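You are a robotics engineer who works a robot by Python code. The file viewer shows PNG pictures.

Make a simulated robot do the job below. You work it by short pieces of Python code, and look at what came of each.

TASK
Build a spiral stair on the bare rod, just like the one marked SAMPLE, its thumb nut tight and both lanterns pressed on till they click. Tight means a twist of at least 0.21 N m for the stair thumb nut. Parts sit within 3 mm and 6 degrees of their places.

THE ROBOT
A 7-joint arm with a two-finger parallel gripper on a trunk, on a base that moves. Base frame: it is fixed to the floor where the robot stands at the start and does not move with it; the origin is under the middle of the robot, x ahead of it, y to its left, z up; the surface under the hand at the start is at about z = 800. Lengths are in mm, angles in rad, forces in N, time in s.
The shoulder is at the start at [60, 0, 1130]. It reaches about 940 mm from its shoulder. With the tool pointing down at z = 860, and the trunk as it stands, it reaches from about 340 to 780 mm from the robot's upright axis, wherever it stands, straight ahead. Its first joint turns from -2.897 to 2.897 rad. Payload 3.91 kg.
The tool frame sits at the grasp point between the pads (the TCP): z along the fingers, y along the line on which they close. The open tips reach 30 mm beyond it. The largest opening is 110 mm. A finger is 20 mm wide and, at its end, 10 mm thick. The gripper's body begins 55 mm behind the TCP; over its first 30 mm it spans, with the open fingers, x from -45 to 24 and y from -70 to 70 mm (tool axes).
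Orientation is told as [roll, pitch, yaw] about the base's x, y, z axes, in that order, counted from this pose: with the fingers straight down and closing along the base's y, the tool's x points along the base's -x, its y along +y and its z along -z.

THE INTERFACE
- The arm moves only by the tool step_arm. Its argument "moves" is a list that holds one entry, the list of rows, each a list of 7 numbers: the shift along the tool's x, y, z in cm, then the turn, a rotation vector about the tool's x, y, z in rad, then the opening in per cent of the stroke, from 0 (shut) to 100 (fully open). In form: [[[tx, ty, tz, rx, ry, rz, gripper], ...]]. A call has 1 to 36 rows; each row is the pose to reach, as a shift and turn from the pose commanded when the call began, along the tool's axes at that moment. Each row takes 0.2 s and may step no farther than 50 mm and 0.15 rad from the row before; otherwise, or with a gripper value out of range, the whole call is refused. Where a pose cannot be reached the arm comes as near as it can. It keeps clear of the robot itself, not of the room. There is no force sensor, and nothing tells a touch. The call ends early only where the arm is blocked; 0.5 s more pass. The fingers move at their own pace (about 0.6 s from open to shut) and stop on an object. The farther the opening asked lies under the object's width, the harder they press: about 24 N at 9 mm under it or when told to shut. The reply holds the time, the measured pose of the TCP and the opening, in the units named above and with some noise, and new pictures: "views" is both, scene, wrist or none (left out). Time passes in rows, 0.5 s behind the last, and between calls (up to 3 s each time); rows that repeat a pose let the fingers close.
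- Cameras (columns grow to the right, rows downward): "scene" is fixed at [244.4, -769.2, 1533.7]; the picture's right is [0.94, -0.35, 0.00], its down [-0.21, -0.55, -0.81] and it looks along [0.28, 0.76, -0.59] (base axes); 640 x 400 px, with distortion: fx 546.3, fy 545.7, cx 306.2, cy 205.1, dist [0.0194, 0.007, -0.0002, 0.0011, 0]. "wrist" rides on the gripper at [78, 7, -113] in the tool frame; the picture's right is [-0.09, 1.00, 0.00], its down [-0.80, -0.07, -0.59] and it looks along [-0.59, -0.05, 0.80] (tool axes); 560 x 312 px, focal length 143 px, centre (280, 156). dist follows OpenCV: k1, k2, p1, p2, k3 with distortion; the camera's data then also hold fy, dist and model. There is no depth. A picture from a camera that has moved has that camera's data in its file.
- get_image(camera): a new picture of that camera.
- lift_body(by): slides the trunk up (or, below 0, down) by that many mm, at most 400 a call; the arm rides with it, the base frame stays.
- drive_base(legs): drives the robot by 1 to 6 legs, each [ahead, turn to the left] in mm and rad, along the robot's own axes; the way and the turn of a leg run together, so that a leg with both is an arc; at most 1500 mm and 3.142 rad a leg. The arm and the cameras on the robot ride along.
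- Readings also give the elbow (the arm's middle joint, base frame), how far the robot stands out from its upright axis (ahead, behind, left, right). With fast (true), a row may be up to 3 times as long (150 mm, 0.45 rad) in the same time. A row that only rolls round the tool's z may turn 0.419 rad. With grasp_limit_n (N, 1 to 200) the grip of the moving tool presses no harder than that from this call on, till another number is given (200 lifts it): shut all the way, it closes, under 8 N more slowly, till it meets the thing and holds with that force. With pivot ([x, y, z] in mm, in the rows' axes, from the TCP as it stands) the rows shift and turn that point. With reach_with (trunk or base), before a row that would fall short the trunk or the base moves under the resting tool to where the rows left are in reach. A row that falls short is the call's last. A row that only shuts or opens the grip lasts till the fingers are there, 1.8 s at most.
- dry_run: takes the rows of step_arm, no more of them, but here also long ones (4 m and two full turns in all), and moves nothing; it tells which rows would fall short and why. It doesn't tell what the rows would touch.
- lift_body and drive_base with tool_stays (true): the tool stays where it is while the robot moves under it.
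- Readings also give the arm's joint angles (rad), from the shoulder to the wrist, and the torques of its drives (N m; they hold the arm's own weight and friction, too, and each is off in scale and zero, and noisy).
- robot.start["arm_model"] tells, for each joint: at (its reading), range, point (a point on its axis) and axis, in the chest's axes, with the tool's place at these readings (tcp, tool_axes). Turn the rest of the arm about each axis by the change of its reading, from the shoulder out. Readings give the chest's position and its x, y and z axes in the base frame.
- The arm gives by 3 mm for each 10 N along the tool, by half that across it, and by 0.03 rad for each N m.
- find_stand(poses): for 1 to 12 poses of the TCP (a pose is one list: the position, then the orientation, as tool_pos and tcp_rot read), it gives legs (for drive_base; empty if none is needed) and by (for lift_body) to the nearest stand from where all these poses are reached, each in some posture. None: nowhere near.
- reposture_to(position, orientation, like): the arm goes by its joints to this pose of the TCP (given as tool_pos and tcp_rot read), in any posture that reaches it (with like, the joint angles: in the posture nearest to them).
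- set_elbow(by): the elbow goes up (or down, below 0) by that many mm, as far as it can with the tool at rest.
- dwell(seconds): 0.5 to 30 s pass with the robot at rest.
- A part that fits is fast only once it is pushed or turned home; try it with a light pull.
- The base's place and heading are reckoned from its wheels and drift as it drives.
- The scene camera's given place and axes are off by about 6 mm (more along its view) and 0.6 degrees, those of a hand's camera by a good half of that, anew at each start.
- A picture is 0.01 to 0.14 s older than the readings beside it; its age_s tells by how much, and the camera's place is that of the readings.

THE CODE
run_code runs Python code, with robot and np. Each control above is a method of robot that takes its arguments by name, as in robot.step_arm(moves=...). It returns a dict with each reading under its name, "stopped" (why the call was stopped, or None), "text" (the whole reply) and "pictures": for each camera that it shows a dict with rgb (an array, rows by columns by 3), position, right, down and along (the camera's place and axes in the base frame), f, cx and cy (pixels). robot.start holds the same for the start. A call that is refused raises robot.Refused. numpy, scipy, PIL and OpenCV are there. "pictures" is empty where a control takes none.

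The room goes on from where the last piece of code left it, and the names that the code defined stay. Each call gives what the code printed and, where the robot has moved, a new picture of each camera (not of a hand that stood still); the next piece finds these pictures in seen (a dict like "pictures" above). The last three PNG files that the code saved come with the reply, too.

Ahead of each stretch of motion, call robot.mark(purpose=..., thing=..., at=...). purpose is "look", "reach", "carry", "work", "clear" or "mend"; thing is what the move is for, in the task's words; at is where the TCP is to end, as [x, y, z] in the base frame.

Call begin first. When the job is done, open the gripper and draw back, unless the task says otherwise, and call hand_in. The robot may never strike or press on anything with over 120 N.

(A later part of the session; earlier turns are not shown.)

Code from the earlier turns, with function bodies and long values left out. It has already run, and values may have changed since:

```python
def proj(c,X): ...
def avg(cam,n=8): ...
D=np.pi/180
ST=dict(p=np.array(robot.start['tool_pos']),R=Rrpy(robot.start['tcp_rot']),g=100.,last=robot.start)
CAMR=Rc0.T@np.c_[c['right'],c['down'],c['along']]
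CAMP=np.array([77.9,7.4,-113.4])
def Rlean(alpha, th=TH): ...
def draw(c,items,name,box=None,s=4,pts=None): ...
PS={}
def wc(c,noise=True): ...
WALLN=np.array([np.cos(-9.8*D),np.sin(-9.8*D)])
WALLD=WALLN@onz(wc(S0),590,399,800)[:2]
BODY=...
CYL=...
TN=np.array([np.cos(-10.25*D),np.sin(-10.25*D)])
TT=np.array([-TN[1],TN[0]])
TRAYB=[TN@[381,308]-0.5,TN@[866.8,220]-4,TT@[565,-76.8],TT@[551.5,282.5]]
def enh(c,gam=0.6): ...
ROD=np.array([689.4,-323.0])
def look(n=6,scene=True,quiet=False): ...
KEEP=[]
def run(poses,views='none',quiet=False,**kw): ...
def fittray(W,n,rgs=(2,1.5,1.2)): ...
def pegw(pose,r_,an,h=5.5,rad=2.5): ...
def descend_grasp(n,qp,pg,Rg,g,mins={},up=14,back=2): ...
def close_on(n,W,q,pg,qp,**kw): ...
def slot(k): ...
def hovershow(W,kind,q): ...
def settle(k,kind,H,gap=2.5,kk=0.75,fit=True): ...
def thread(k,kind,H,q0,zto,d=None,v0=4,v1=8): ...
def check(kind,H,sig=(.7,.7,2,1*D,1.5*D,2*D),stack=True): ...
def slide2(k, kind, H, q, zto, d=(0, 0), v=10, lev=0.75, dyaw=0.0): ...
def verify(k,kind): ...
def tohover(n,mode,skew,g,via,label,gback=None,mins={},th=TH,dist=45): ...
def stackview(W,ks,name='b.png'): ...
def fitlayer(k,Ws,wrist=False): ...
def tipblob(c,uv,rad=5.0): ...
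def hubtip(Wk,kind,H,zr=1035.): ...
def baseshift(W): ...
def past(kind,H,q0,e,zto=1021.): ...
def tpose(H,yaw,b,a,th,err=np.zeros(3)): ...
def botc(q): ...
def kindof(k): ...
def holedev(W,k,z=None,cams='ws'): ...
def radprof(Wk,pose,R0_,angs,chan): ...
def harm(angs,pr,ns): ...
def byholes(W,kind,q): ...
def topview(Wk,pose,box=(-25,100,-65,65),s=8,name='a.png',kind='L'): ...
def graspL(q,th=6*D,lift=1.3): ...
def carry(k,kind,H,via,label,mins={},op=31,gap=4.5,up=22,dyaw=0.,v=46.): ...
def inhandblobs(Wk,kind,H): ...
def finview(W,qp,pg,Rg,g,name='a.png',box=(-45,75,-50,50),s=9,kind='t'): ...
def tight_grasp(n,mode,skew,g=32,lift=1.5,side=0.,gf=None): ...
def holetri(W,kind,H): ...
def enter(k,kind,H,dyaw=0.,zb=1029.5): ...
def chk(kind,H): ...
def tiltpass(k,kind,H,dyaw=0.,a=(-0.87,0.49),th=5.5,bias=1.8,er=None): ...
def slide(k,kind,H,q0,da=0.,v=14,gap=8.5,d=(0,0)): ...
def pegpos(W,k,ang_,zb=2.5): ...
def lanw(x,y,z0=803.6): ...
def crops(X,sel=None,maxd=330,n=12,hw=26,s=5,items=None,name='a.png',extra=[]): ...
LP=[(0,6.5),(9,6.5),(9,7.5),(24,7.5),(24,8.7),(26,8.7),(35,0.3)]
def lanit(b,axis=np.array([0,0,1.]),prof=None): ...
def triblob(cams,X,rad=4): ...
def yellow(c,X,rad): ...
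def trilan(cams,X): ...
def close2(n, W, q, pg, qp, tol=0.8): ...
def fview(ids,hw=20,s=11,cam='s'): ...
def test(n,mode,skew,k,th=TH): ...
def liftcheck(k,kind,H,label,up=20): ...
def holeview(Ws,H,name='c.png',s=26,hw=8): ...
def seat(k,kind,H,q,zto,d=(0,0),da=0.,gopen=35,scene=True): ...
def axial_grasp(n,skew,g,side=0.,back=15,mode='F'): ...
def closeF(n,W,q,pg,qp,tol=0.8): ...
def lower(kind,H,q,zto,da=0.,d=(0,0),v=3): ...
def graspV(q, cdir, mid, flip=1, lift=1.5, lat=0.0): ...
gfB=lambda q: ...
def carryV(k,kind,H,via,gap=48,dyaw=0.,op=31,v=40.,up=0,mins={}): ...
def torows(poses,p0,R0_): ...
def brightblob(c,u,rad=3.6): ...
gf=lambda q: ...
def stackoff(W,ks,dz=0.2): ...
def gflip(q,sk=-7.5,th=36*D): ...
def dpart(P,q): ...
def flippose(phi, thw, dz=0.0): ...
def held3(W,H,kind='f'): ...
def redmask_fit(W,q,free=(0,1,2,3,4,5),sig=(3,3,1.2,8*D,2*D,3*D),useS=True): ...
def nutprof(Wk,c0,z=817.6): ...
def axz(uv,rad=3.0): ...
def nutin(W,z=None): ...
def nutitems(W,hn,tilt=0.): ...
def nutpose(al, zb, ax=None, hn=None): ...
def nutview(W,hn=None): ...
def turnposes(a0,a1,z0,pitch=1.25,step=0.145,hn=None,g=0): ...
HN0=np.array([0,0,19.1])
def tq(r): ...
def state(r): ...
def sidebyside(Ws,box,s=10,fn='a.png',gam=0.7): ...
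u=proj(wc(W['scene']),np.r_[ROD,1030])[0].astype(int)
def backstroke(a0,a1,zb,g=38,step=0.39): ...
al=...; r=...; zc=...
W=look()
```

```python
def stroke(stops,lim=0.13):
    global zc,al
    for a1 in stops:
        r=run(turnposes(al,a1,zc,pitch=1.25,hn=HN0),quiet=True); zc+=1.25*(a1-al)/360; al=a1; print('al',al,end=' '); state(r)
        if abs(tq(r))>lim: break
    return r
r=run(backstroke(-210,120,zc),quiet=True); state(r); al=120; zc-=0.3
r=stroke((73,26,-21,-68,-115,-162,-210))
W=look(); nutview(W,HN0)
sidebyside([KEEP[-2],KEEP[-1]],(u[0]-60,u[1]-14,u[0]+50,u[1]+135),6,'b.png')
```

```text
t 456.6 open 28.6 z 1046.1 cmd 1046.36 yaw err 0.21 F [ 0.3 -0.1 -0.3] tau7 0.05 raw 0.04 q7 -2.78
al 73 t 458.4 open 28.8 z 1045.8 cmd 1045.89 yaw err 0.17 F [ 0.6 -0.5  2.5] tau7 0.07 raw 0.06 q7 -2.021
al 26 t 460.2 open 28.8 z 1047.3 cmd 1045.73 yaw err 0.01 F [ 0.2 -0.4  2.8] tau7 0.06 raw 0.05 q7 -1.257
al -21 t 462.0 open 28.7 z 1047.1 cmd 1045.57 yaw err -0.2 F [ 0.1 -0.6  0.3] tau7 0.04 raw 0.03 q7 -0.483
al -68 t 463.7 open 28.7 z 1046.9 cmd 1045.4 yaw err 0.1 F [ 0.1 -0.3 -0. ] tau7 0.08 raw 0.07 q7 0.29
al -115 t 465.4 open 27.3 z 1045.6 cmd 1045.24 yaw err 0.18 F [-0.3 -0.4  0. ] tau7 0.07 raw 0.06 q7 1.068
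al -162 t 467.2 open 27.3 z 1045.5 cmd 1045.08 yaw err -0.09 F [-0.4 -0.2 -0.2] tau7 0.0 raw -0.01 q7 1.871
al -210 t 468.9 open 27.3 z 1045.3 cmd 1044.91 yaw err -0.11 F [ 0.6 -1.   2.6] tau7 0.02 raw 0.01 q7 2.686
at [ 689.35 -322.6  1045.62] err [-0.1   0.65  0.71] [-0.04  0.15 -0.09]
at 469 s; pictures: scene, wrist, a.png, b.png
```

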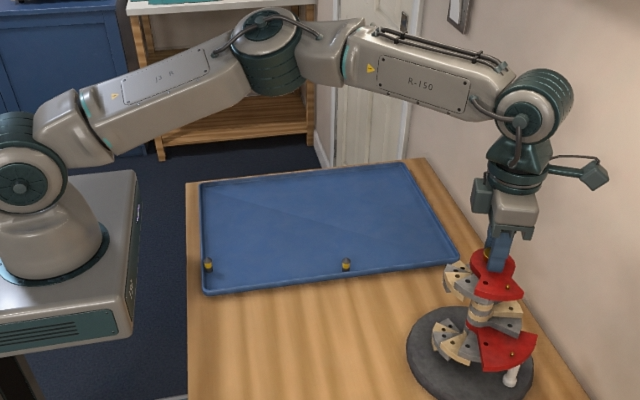

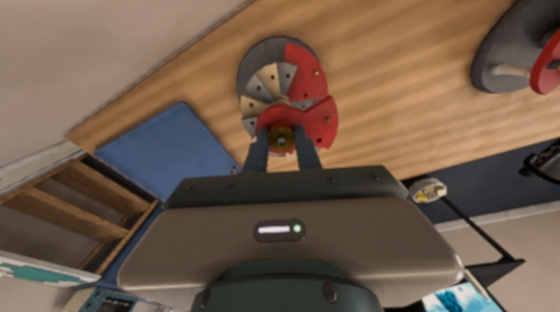

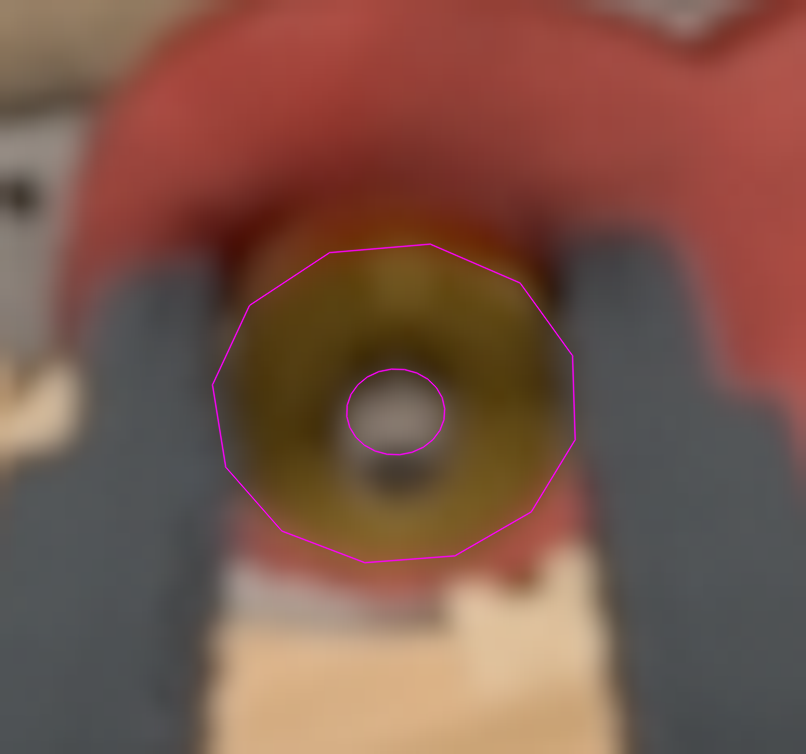

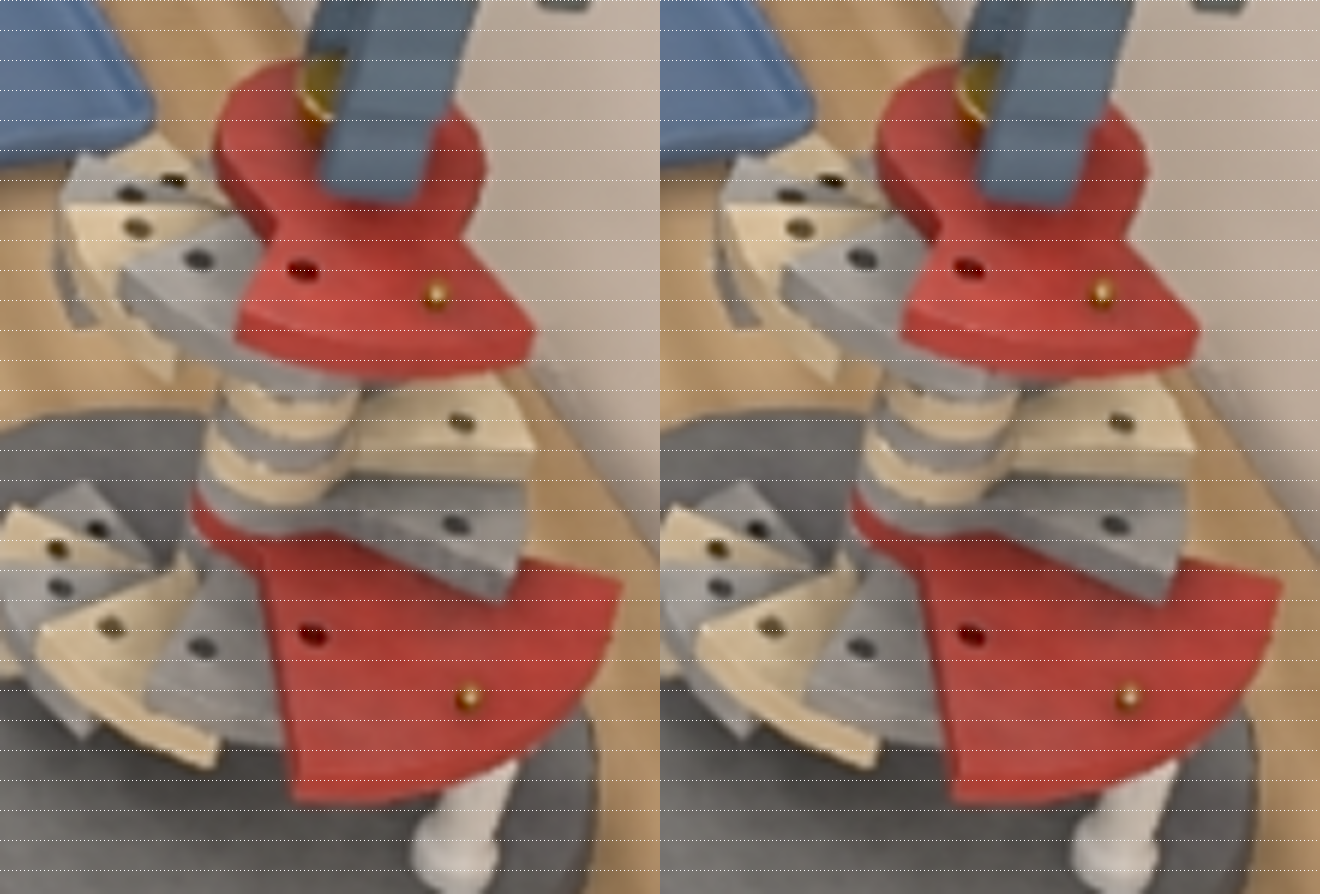

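```python
Wm=[k for k in KEEP[-8:] if 'scene' in k and abs(np.arctan2(-k['R'][1,0],-k['R'][0,0])/D-150)<2]
print(len(Wm))
def shift(Wa,Wb,box):
    A=Wa['scene']['rgb']; B=Wb['scene']['rgb']; ys,xs=np.mgrid[box[1]:box[3],box[0]:box[2]]
    from scipy.ndimage import map_coordinates as mc
    from scipy.optimize import least_squares as ls
    f=lambda s:np.concatenate([(mc(B[...,c],[ys+s[1],xs+s[0]],order=3,mode='nearest')*s[2]-A[ys,xs,c]).ravel() for c in range(3)])
    return ls(f,[0,0,1],diff_step=None,x_scale=1).x.round(2)
bx=(u[0]-12,u[1]-6,u[0]-5,u[1]+8)
for k in Wm[1:]: print('nut',shift(Wm[0],k,bx),'hub left',shift(Wm[0],k,(u[0]-27,u[1]-6,u[0]-13,u[1]+14)),'T hole',shift(Wm[0],k,(u[0]-15,u[1]+27,u[0]-5,u[1]+36)),'T pin',shift(Wm[0],k,(u[0]+7,u[1]+31,u[0]+17,u[1]+41)),'L pin',shift(Wm[0],k,(u[0]+13,u[1]+97,u[0]+23,u[1]+107)))
cs=wc(W['scene']); print('px per mm down',proj(cs,np.r_[ROD,1019])[0]-proj(cs,np.r_[ROD,1020])[0])
sidebyside(Wm,(u[0]-26,u[1]-14,u[0]+8,u[1]+22),12)
for k in (12,13,14,15,16):
    try: print(k,holedev(W,k))
    except Exception as e: print(k,e)
```

```text
4
nut [-0.42  0.32  1.01] hub left [-0.27  0.07  1.  ] T hole [-0.26 -0.    1.02] T pin [-0.3  -0.35  1.02] L pin [0.03 0.03 1.01]
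nut [-0.48  1.03  1.01] hub left [-0.06  0.57  1.  ] T hole [ 0.19 -0.07  1.02] T pin [ 0.21 -0.53  1.04] L pin [0.   0.05 1.01]
nut [-0.5   1.56  1.02] hub left [0.36 0.87 1.01] T hole [ 1.13 -0.38  1.04] T pin [ 1.11 -0.83  1.05] L pin [-0.07  0.08  1.  ]
px per mm down [-0.14011754  0.53480507]
hole 12 dev,r (wrist; scene) [-1.61 48.91  1.14 46.03]
12 [np.float64(-1.614928522848345), np.float64(48.91000830334585), np.float64(1.1370056953135759), np.float64(46.03414200698662)]
hole 13 dev,r (wrist; scene) [ 3.35 49.42  1.16 45.73]
13 [np.float64(3.3536368791520204), np.float64(49.4228112070264), np.float64(1.1639448124115575), np.float64(45.72604170148146)]
hole 14 dev,r (wrist; scene) [ 1.72 45.34  2.1  45.45]
14 [np.float64(1.716687107624523), np.float64(45.33594648704849), np.float64(2.1025714694224575), np.float64(45.44815161928955)]
hole 15 dev,r (wrist; scene) [ 2.37 40.23  1.88 45.53]
15 [np.float64(2.369420075844232), np.float64(40.225591430312654), np.float64(1.877520788136394), np.float64(45.529616476755976)]
hole 16 dev,r (wrist; scene) [ 1.29 45.96  2.31 45.15]
16 [np.float64(1.288984860359733), np.float64(45.96461701499639), np.float64(2.3148402438140465), np.float64(45.14765595150929)]
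at 469 s; pictures: a.png
```

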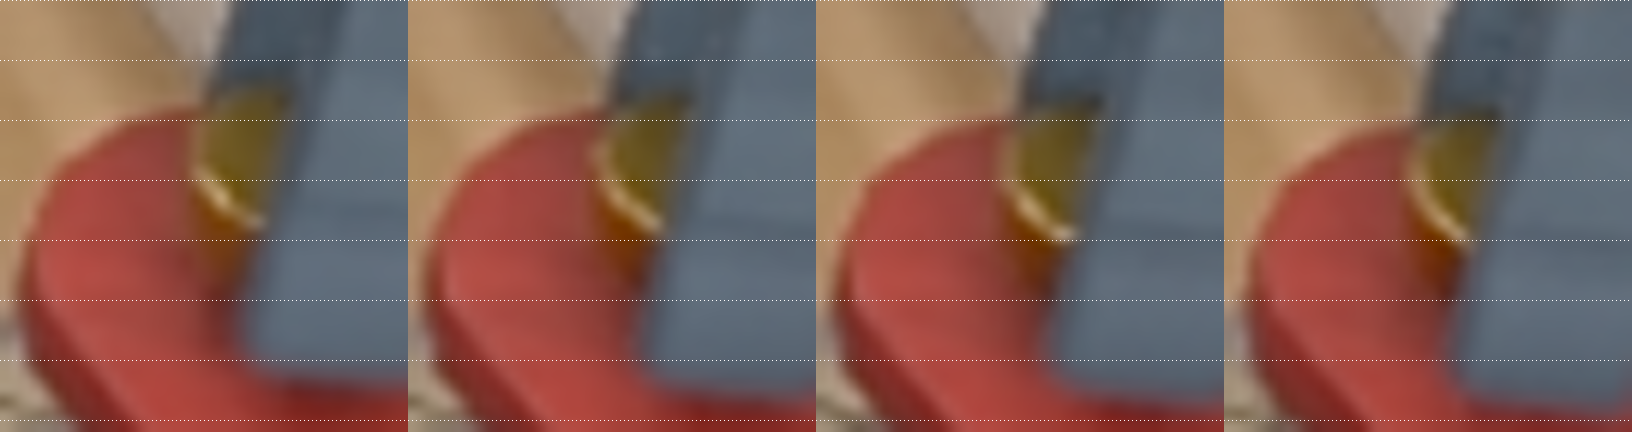

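```python
zc+=0.5
r=run(backstroke(-210,120,zc),quiet=True); state(r); al=120; zc-=0.3
r=stroke((79,38,-3,-44,-85,-126,-168,-210),lim=0.125)
W=look(); nutview(W,HN0)
sidebyside([KEEP[-2],KEEP[-1]],(u[0]-60,u[1]-14,u[0]+50,u[1]+135),6,'b.png')
for k in (12,14,16): holedev(W,k,cams='s')
```

```text
t 473.7 open 29.2 z 1045.5 cmd 1045.41 yaw err 0.32 F [-0.  -0.2 -0.1] tau7 0.09 raw 0.08 q7 -2.786
al 79 t 475.3 open 29.2 z 1045.4 cmd 1044.97 yaw err 0.07 F [-0.1 -1.1 -0.1] tau7 0.07 raw 0.06 q7 -2.11
al 38 t 476.8 open 27.3 z 1045.3 cmd 1044.83 yaw err 0.04 F [-0.4 -0.5  0. ] tau7 0.13 raw 0.12 q7 -1.45
at [ 688.73 -323.25 1045.62] err [-0.72 -0.    0.79] [-0.05 -0.12  0.08]
hole 12 dev,r (wrist; scene) [ 1.01 45.93]
hole 14 dev,r (wrist; scene) [ 2.15 45.58]
hole 16 dev,r (wrist; scene) [ 2.23 45.19]
at 477 s; pictures: scene, wrist, a.png, b.png
```

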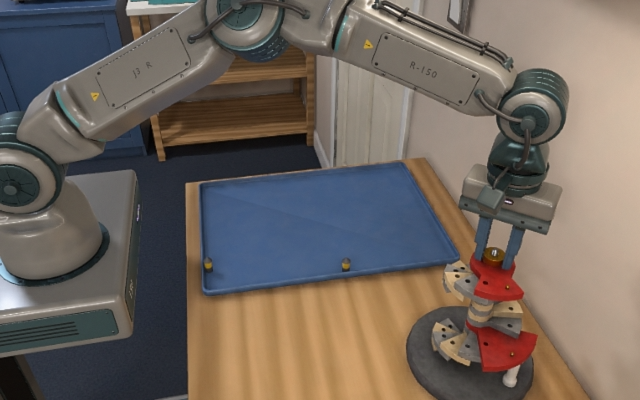

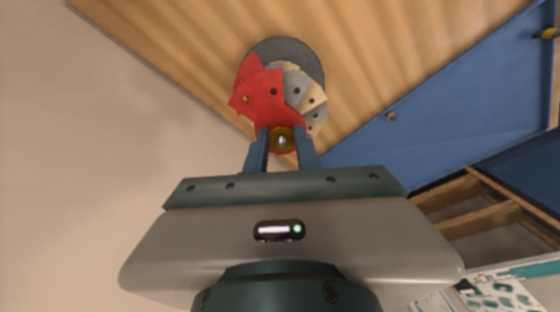

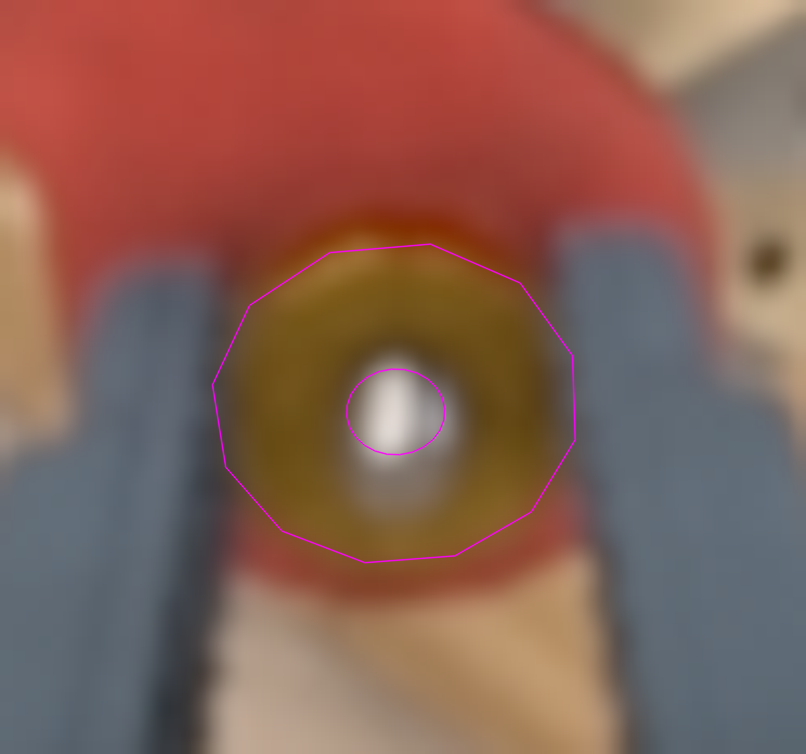

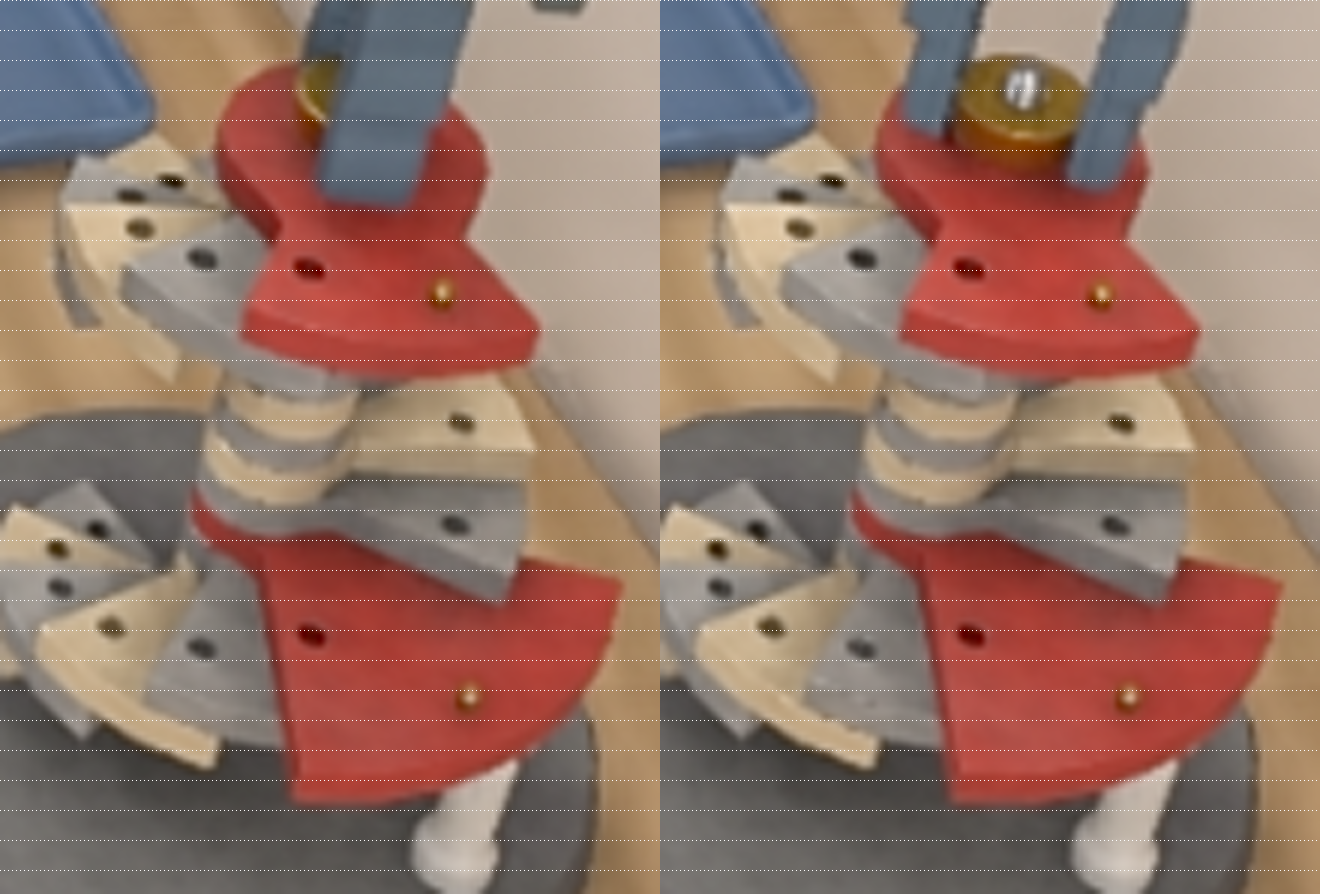

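```python
r=stroke((18,-2,-27,-52,-82),lim=0.2)
W=look()
sidebyside([KEEP[-2],KEEP[-1]],(u[0]-60,u[1]-14,u[0]+50,u[1]+135),6,'b.png')
for k in (12,14,16): holedev(W,k,cams='s')
```

```text
al 18 t 477.9 open 27.3 z 1045.2 cmd 1044.76 yaw err 0.28 F [ 0.1 -0.3  0.3] tau7 0.22 raw 0.21 q7 -1.134
at [ 689.   -322.84 1045.8 ] err [-0.45  0.41  1.04] [-0.09 -0.12  0.33]
hole 12 dev,r (wrist; scene) [ 1.05 45.76]
hole 14 dev,r (wrist; scene) [ 2.   45.53]
hole 16 dev,r (wrist; scene) [ 2.33 45.24]
at 478 s; pictures: scene, wrist, b.png
```

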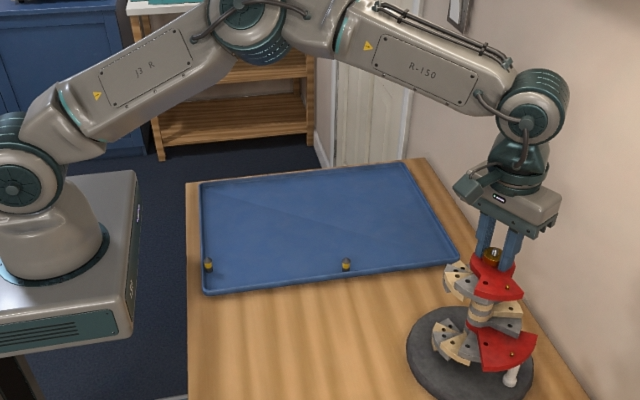

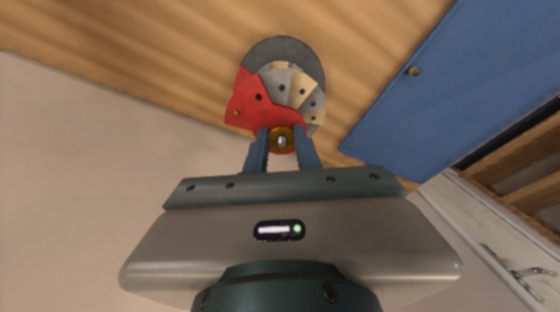

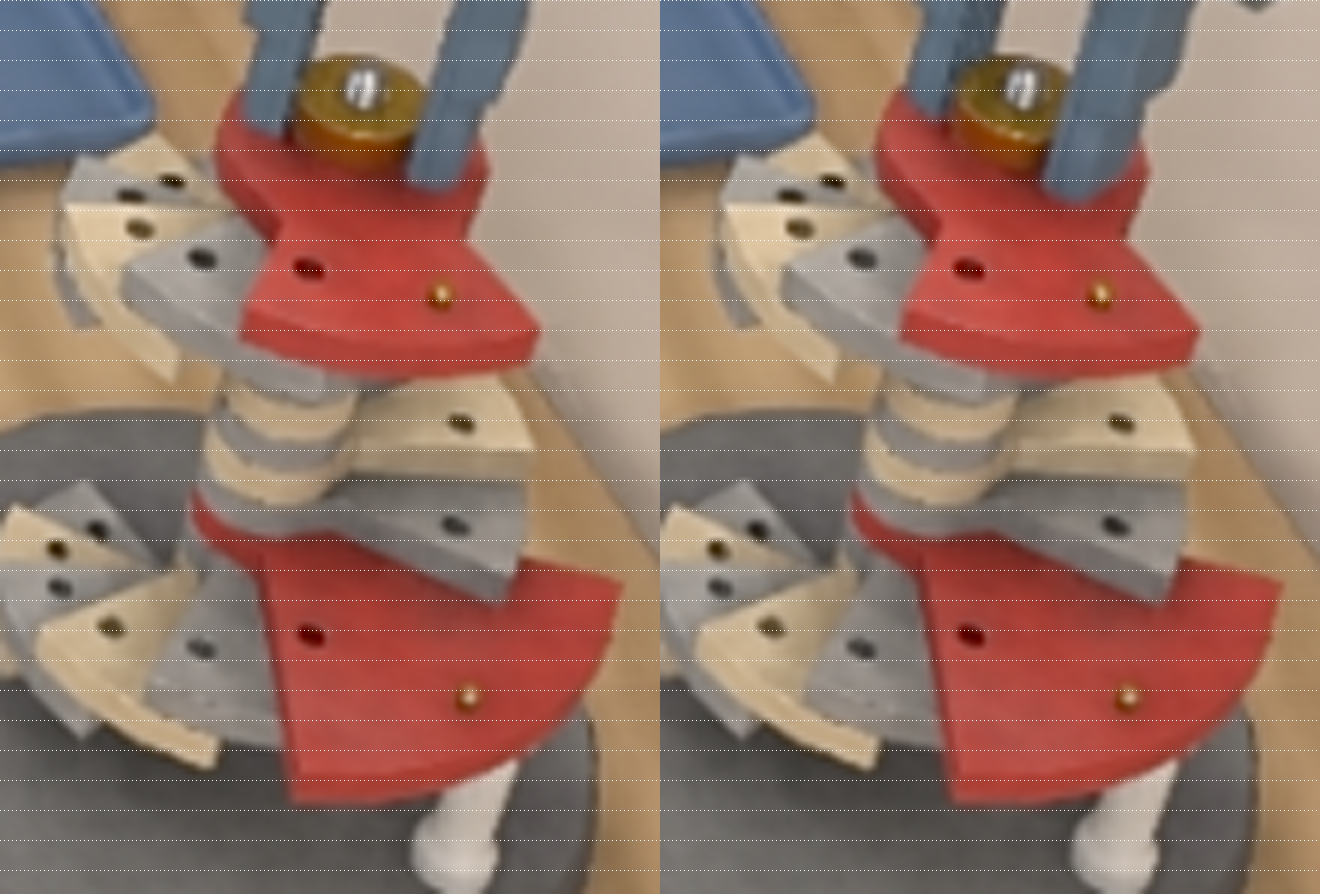

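```python
r=stroke((3,-12),lim=0.35)
W=look()
sidebyside([KEEP[-2],KEEP[-1]],(u[0]-60,u[1]-14,u[0]+50,u[1]+135),6,'b.png')
for k in (6,12,14,16): holedev(W,k,cams='s')
```

```text
al 3 t 478.9 open 27.3 z 1045.2 cmd 1044.7 yaw err 0.55 F [ 0.1 -0.6  2.2] tau7 0.36 raw 0.35 q7 -0.888
at [ 689.1  -322.69 1045.83] err [-0.35  0.56  1.13] [-0.13 -0.17  0.58]
hole 6 dev,r (wrist; scene) [ 0.05 45.33]
hole 12 dev,r (wrist; scene) [ 0.99 45.71]
hole 14 dev,r (wrist; scene) [ 1.99 45.51]
hole 16 dev,r (wrist; scene) [ 2.27 45.25]
at 479 s; pictures: scene, wrist, b.png
```

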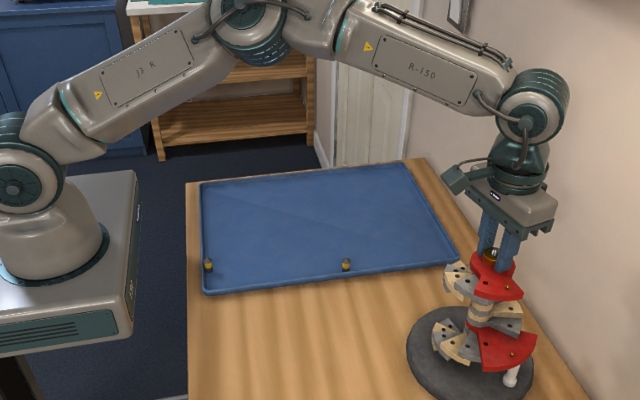

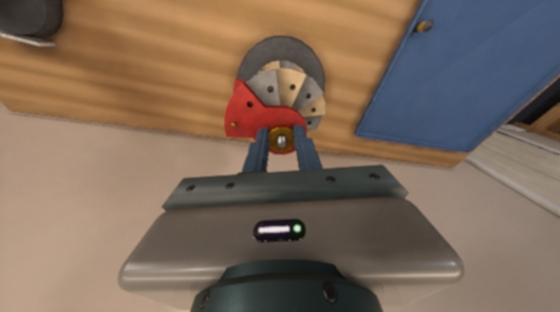

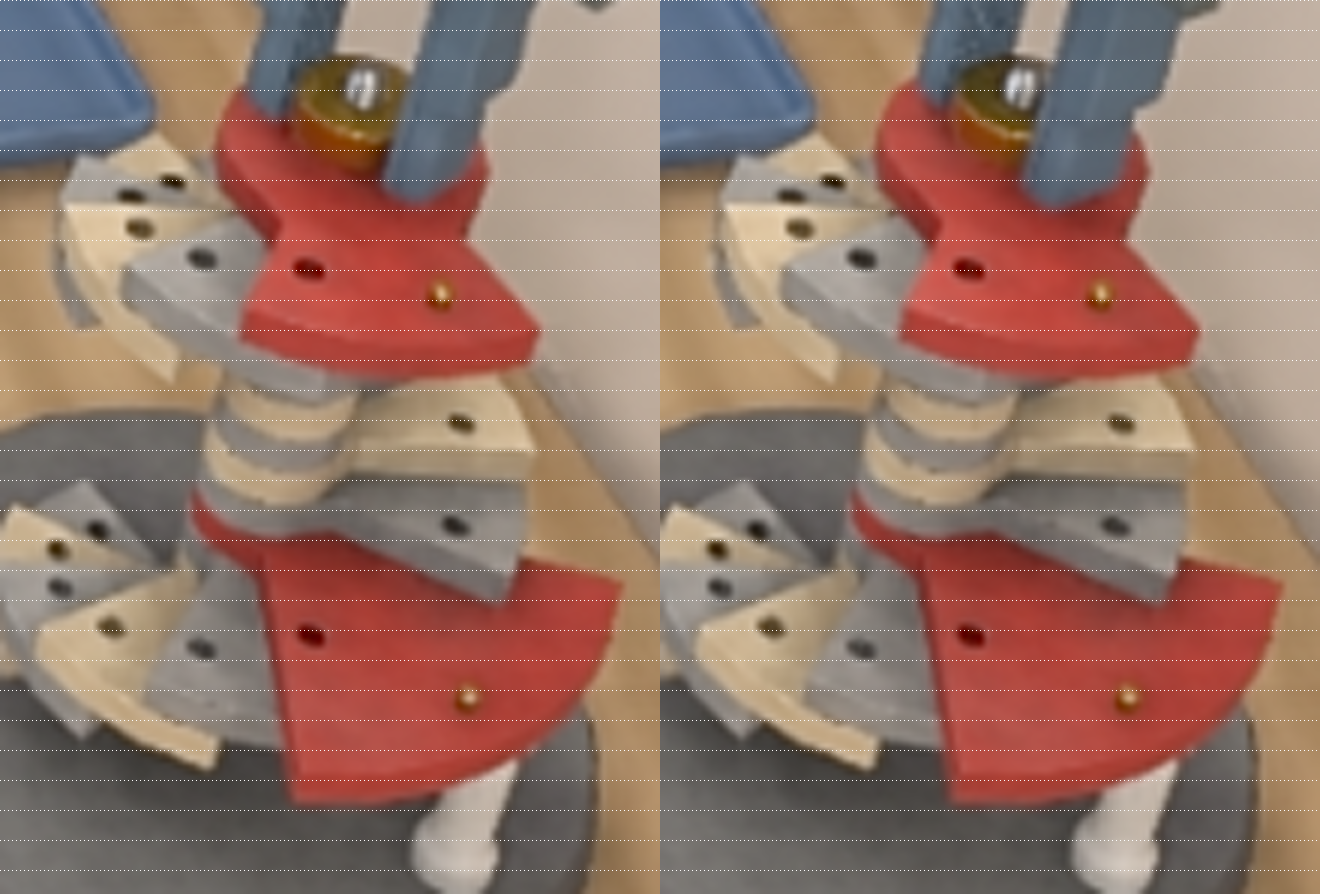

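```python
r=stroke((-4,),lim=0.35)
W=look()
sidebyside([KEEP[-2],KEEP[-1]],(u[0]-60,u[1]-14,u[0]+50,u[1]+135),6,'b.png')
for k in (6,12,14,16): holedev(W,k,cams='s')
print(LP); print(CYL)
```

```text
al -4 t 479.6 open 27.4 z 1045.2 cmd 1044.68 yaw err 0.79 F [-0.4 -0.7  2.5] tau7 0.38 raw 0.37 q7 -0.775
at [ 689.34 -322.72 1046.11] err [-0.11  0.53  1.44] [-0.16 -0.17  0.82]
hole 6 dev,r (wrist; scene) [-0.02 45.32]
hole 12 dev,r (wrist; scene) [ 0.99 45.73]
hole 14 dev,r (wrist; scene) [ 2.12 45.61]
hole 16 dev,r (wrist; scene) [ 2.23 45.34]
[(0, 6.5), (9, 6.5), (9, 7.5), (24, 7.5), (24, 8.7), (26, 8.7), (35, 0.3)]
{'lan1': (np.float64(339.83216372348204), np.float64(27.30763130195592), 9, 840), 'lan2': (583.5, -69.5, 9.5, 840), 'sample': (482, -786, 95, 1055), 'post': (np.float64(710.7), np.float64(-394.4), 10, 880), 'pinL': (np.float64(695.4634496386229), np.float64(-396.7511666245347), 3, 900), 'pinT': (np.float64(674.805331136119), np.float64(-372.9098751827097), 3, 1021)}
at 480 s; pictures: scene, wrist, b.png
```

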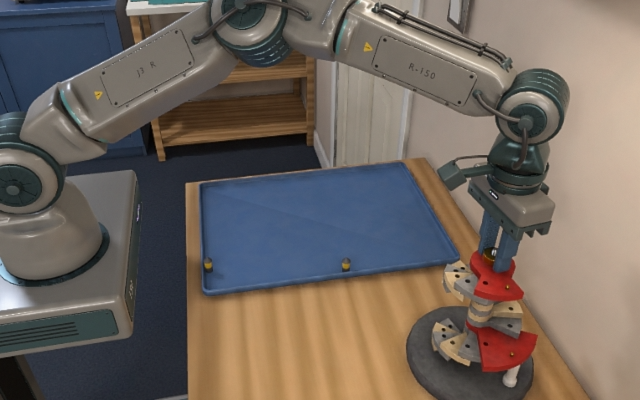

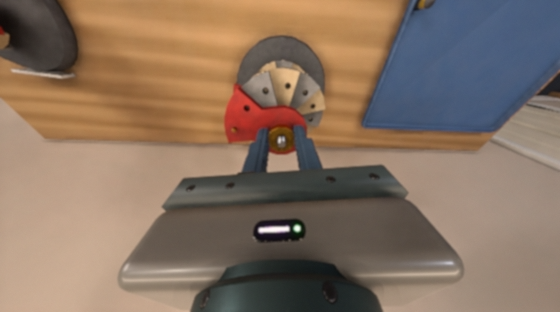

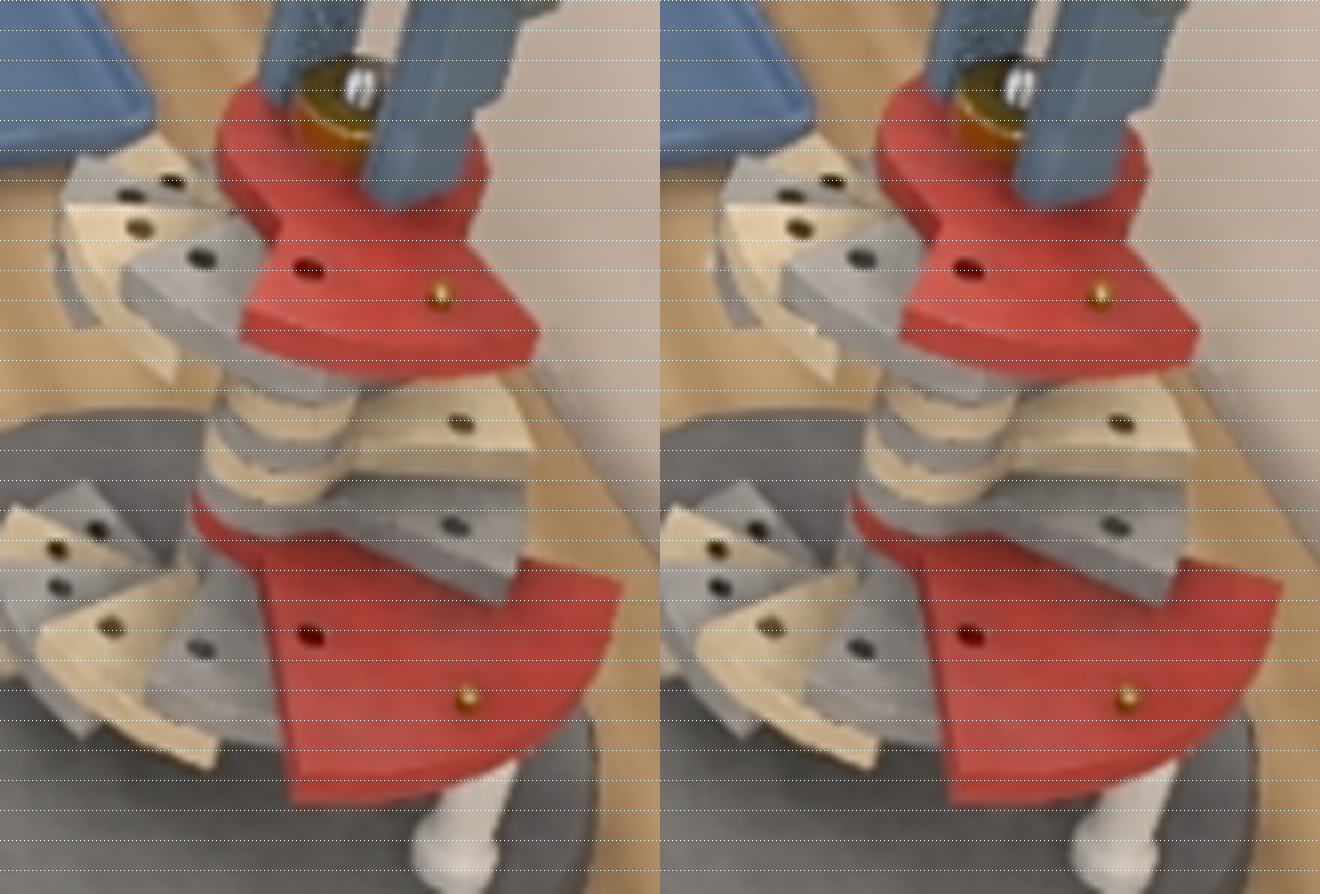

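```python
crops(np.r_[583.5,-69.5,821],items=lanit((583.5,-69.5,803.6)),hw=22,s=7,n=8,name='a.png')
crops(np.r_[340,27.3,821],items=lanit((340,27.3,803.6)),hw=22,s=7,n=8,name='b.png')
crops(np.r_[695.5,-396.8,895],hw=16,s=9,n=8,name='c.png')
print(len(KEEP))
```

```text
[(60, 185), (59, 219), (45, 227), (166, 228), (1, 234), (56, 235), (165, 243), (149, 249)]
[(119, 167), (190, 179), (56, 198), (118, 211), (130, 228), (55, 231), (60, 233), (81, 238)]
[(6, 150), (37, 168), (67, 169), (52, 182), (77, 195), (102, 207), (66, 225), (113, 232)]
213
at 480 s; pictures: a.png, b.png, c.png
```

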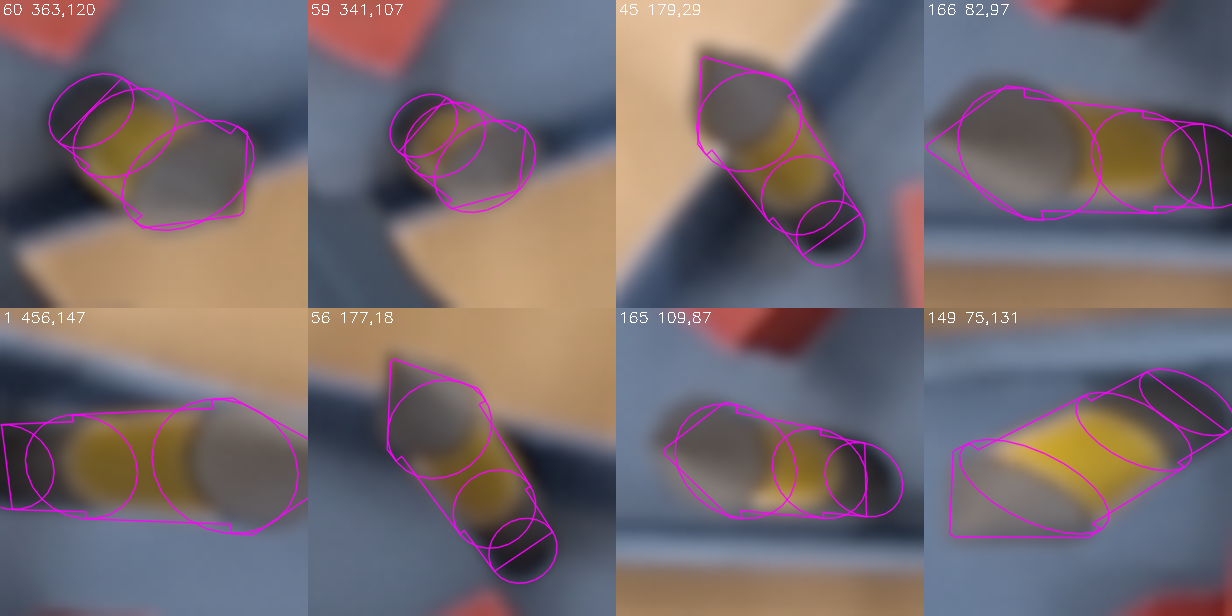

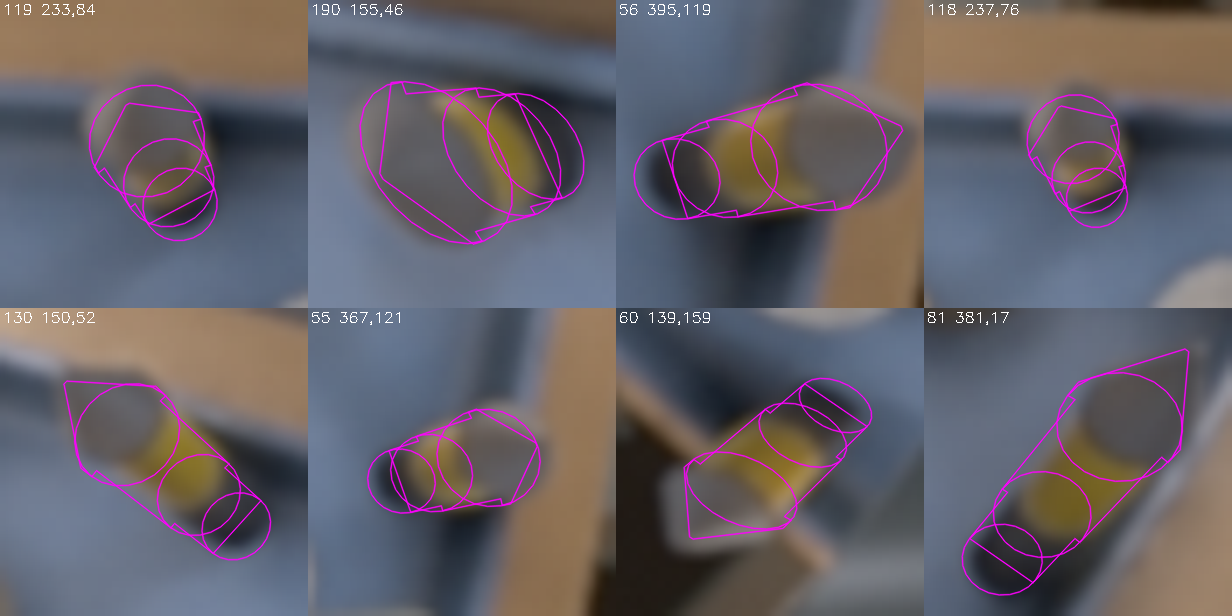

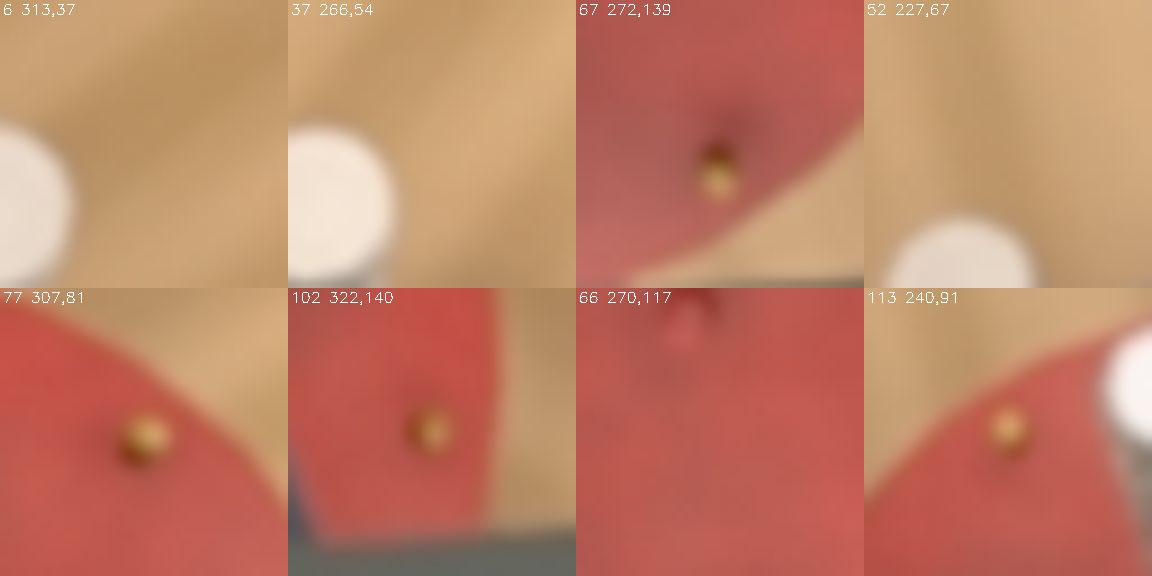

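```python
crops(np.r_[482,-786,960],hw=45,s=4,n=12,maxd=600,name='a.png')
cs=wc(W['scene']); 
big=avg('scene',16); cb=wc(big)
for nm,X in (('b.png',np.r_[583.5,-69.5,821]),('c.png',np.r_[340,27.3,821])):
    uu=proj(cb,X)[0].astype(int); draw(enh(cb,0.7),lanit((X[0],X[1],803.6))(cb)[:1],nm,(uu[0]-16,uu[1]-16,uu[0]+16,uu[1]+16),20)
print(TRAYB,TN,TT)
```

```text
[(200, 587)]
[np.float64(319.61289379729357), np.float64(809.8188967155596), np.float64(24.963777613485448), np.float64(376.1273624139009)] [ 0.9840407  -0.17794355] [0.17794355 0.9840407 ]
at 480 s; pictures: a.png, b.png, c.png
```

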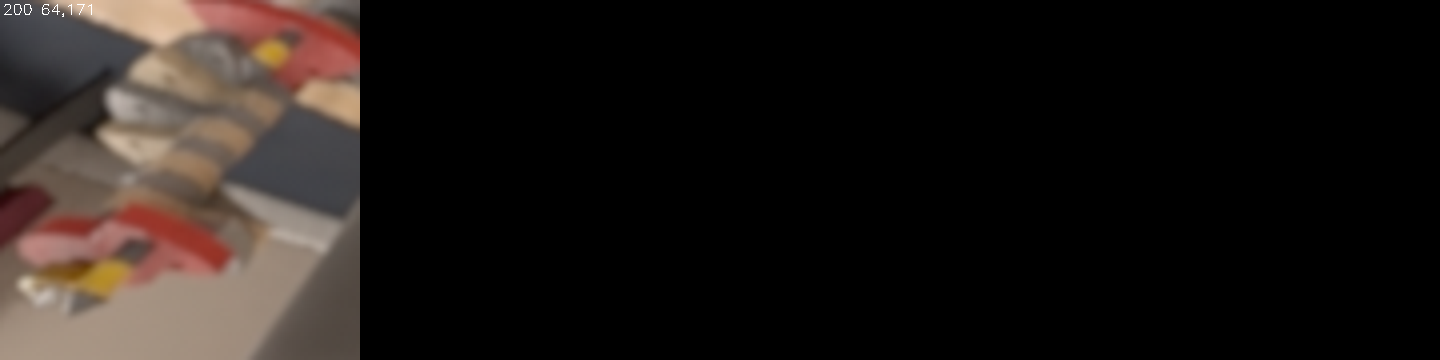

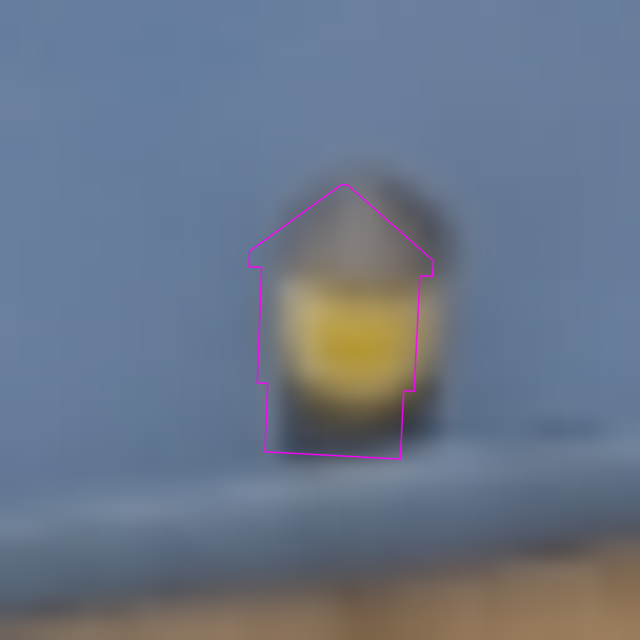

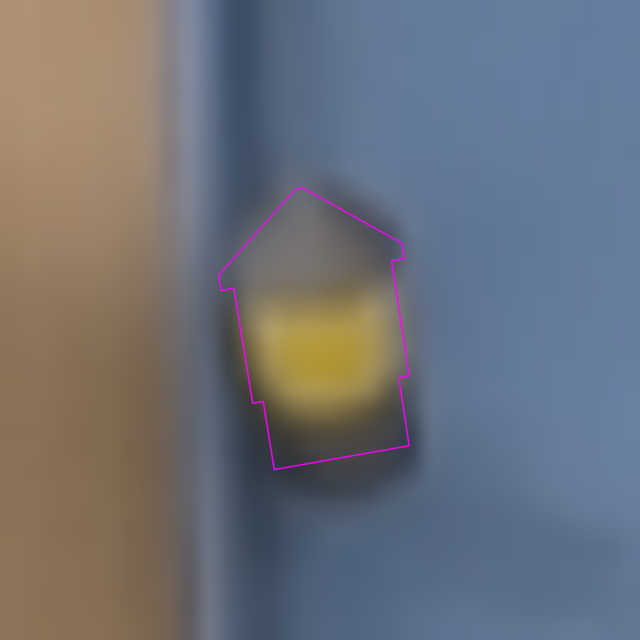

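```python
print(BODY.min(0),BODY.max(0),len(BODY)); print(PS.keys()); print(WALLD,WALLN); print(CAMP,CAMR)
```

```text
[ -62.  -70. -260.] [106.  70. -55.] 1862
dict_keys(['t1', 't2', 't3', 't4', 't5', 'sL', 't7', 't8', 't9', 't10', 't11', 't12', 't13', 't14', 't15', 'tT'])
882.5437526437079 [ 0.9854079 -0.1702095]
[  77.9    7.4 -113.4] [[-0.0886 -0.802  -0.5907]
 [ 0.996  -0.0712 -0.0527]
 [ 0.0002 -0.593   0.8052]]
at 480 s; pictures: none, as the robot has not moved
```

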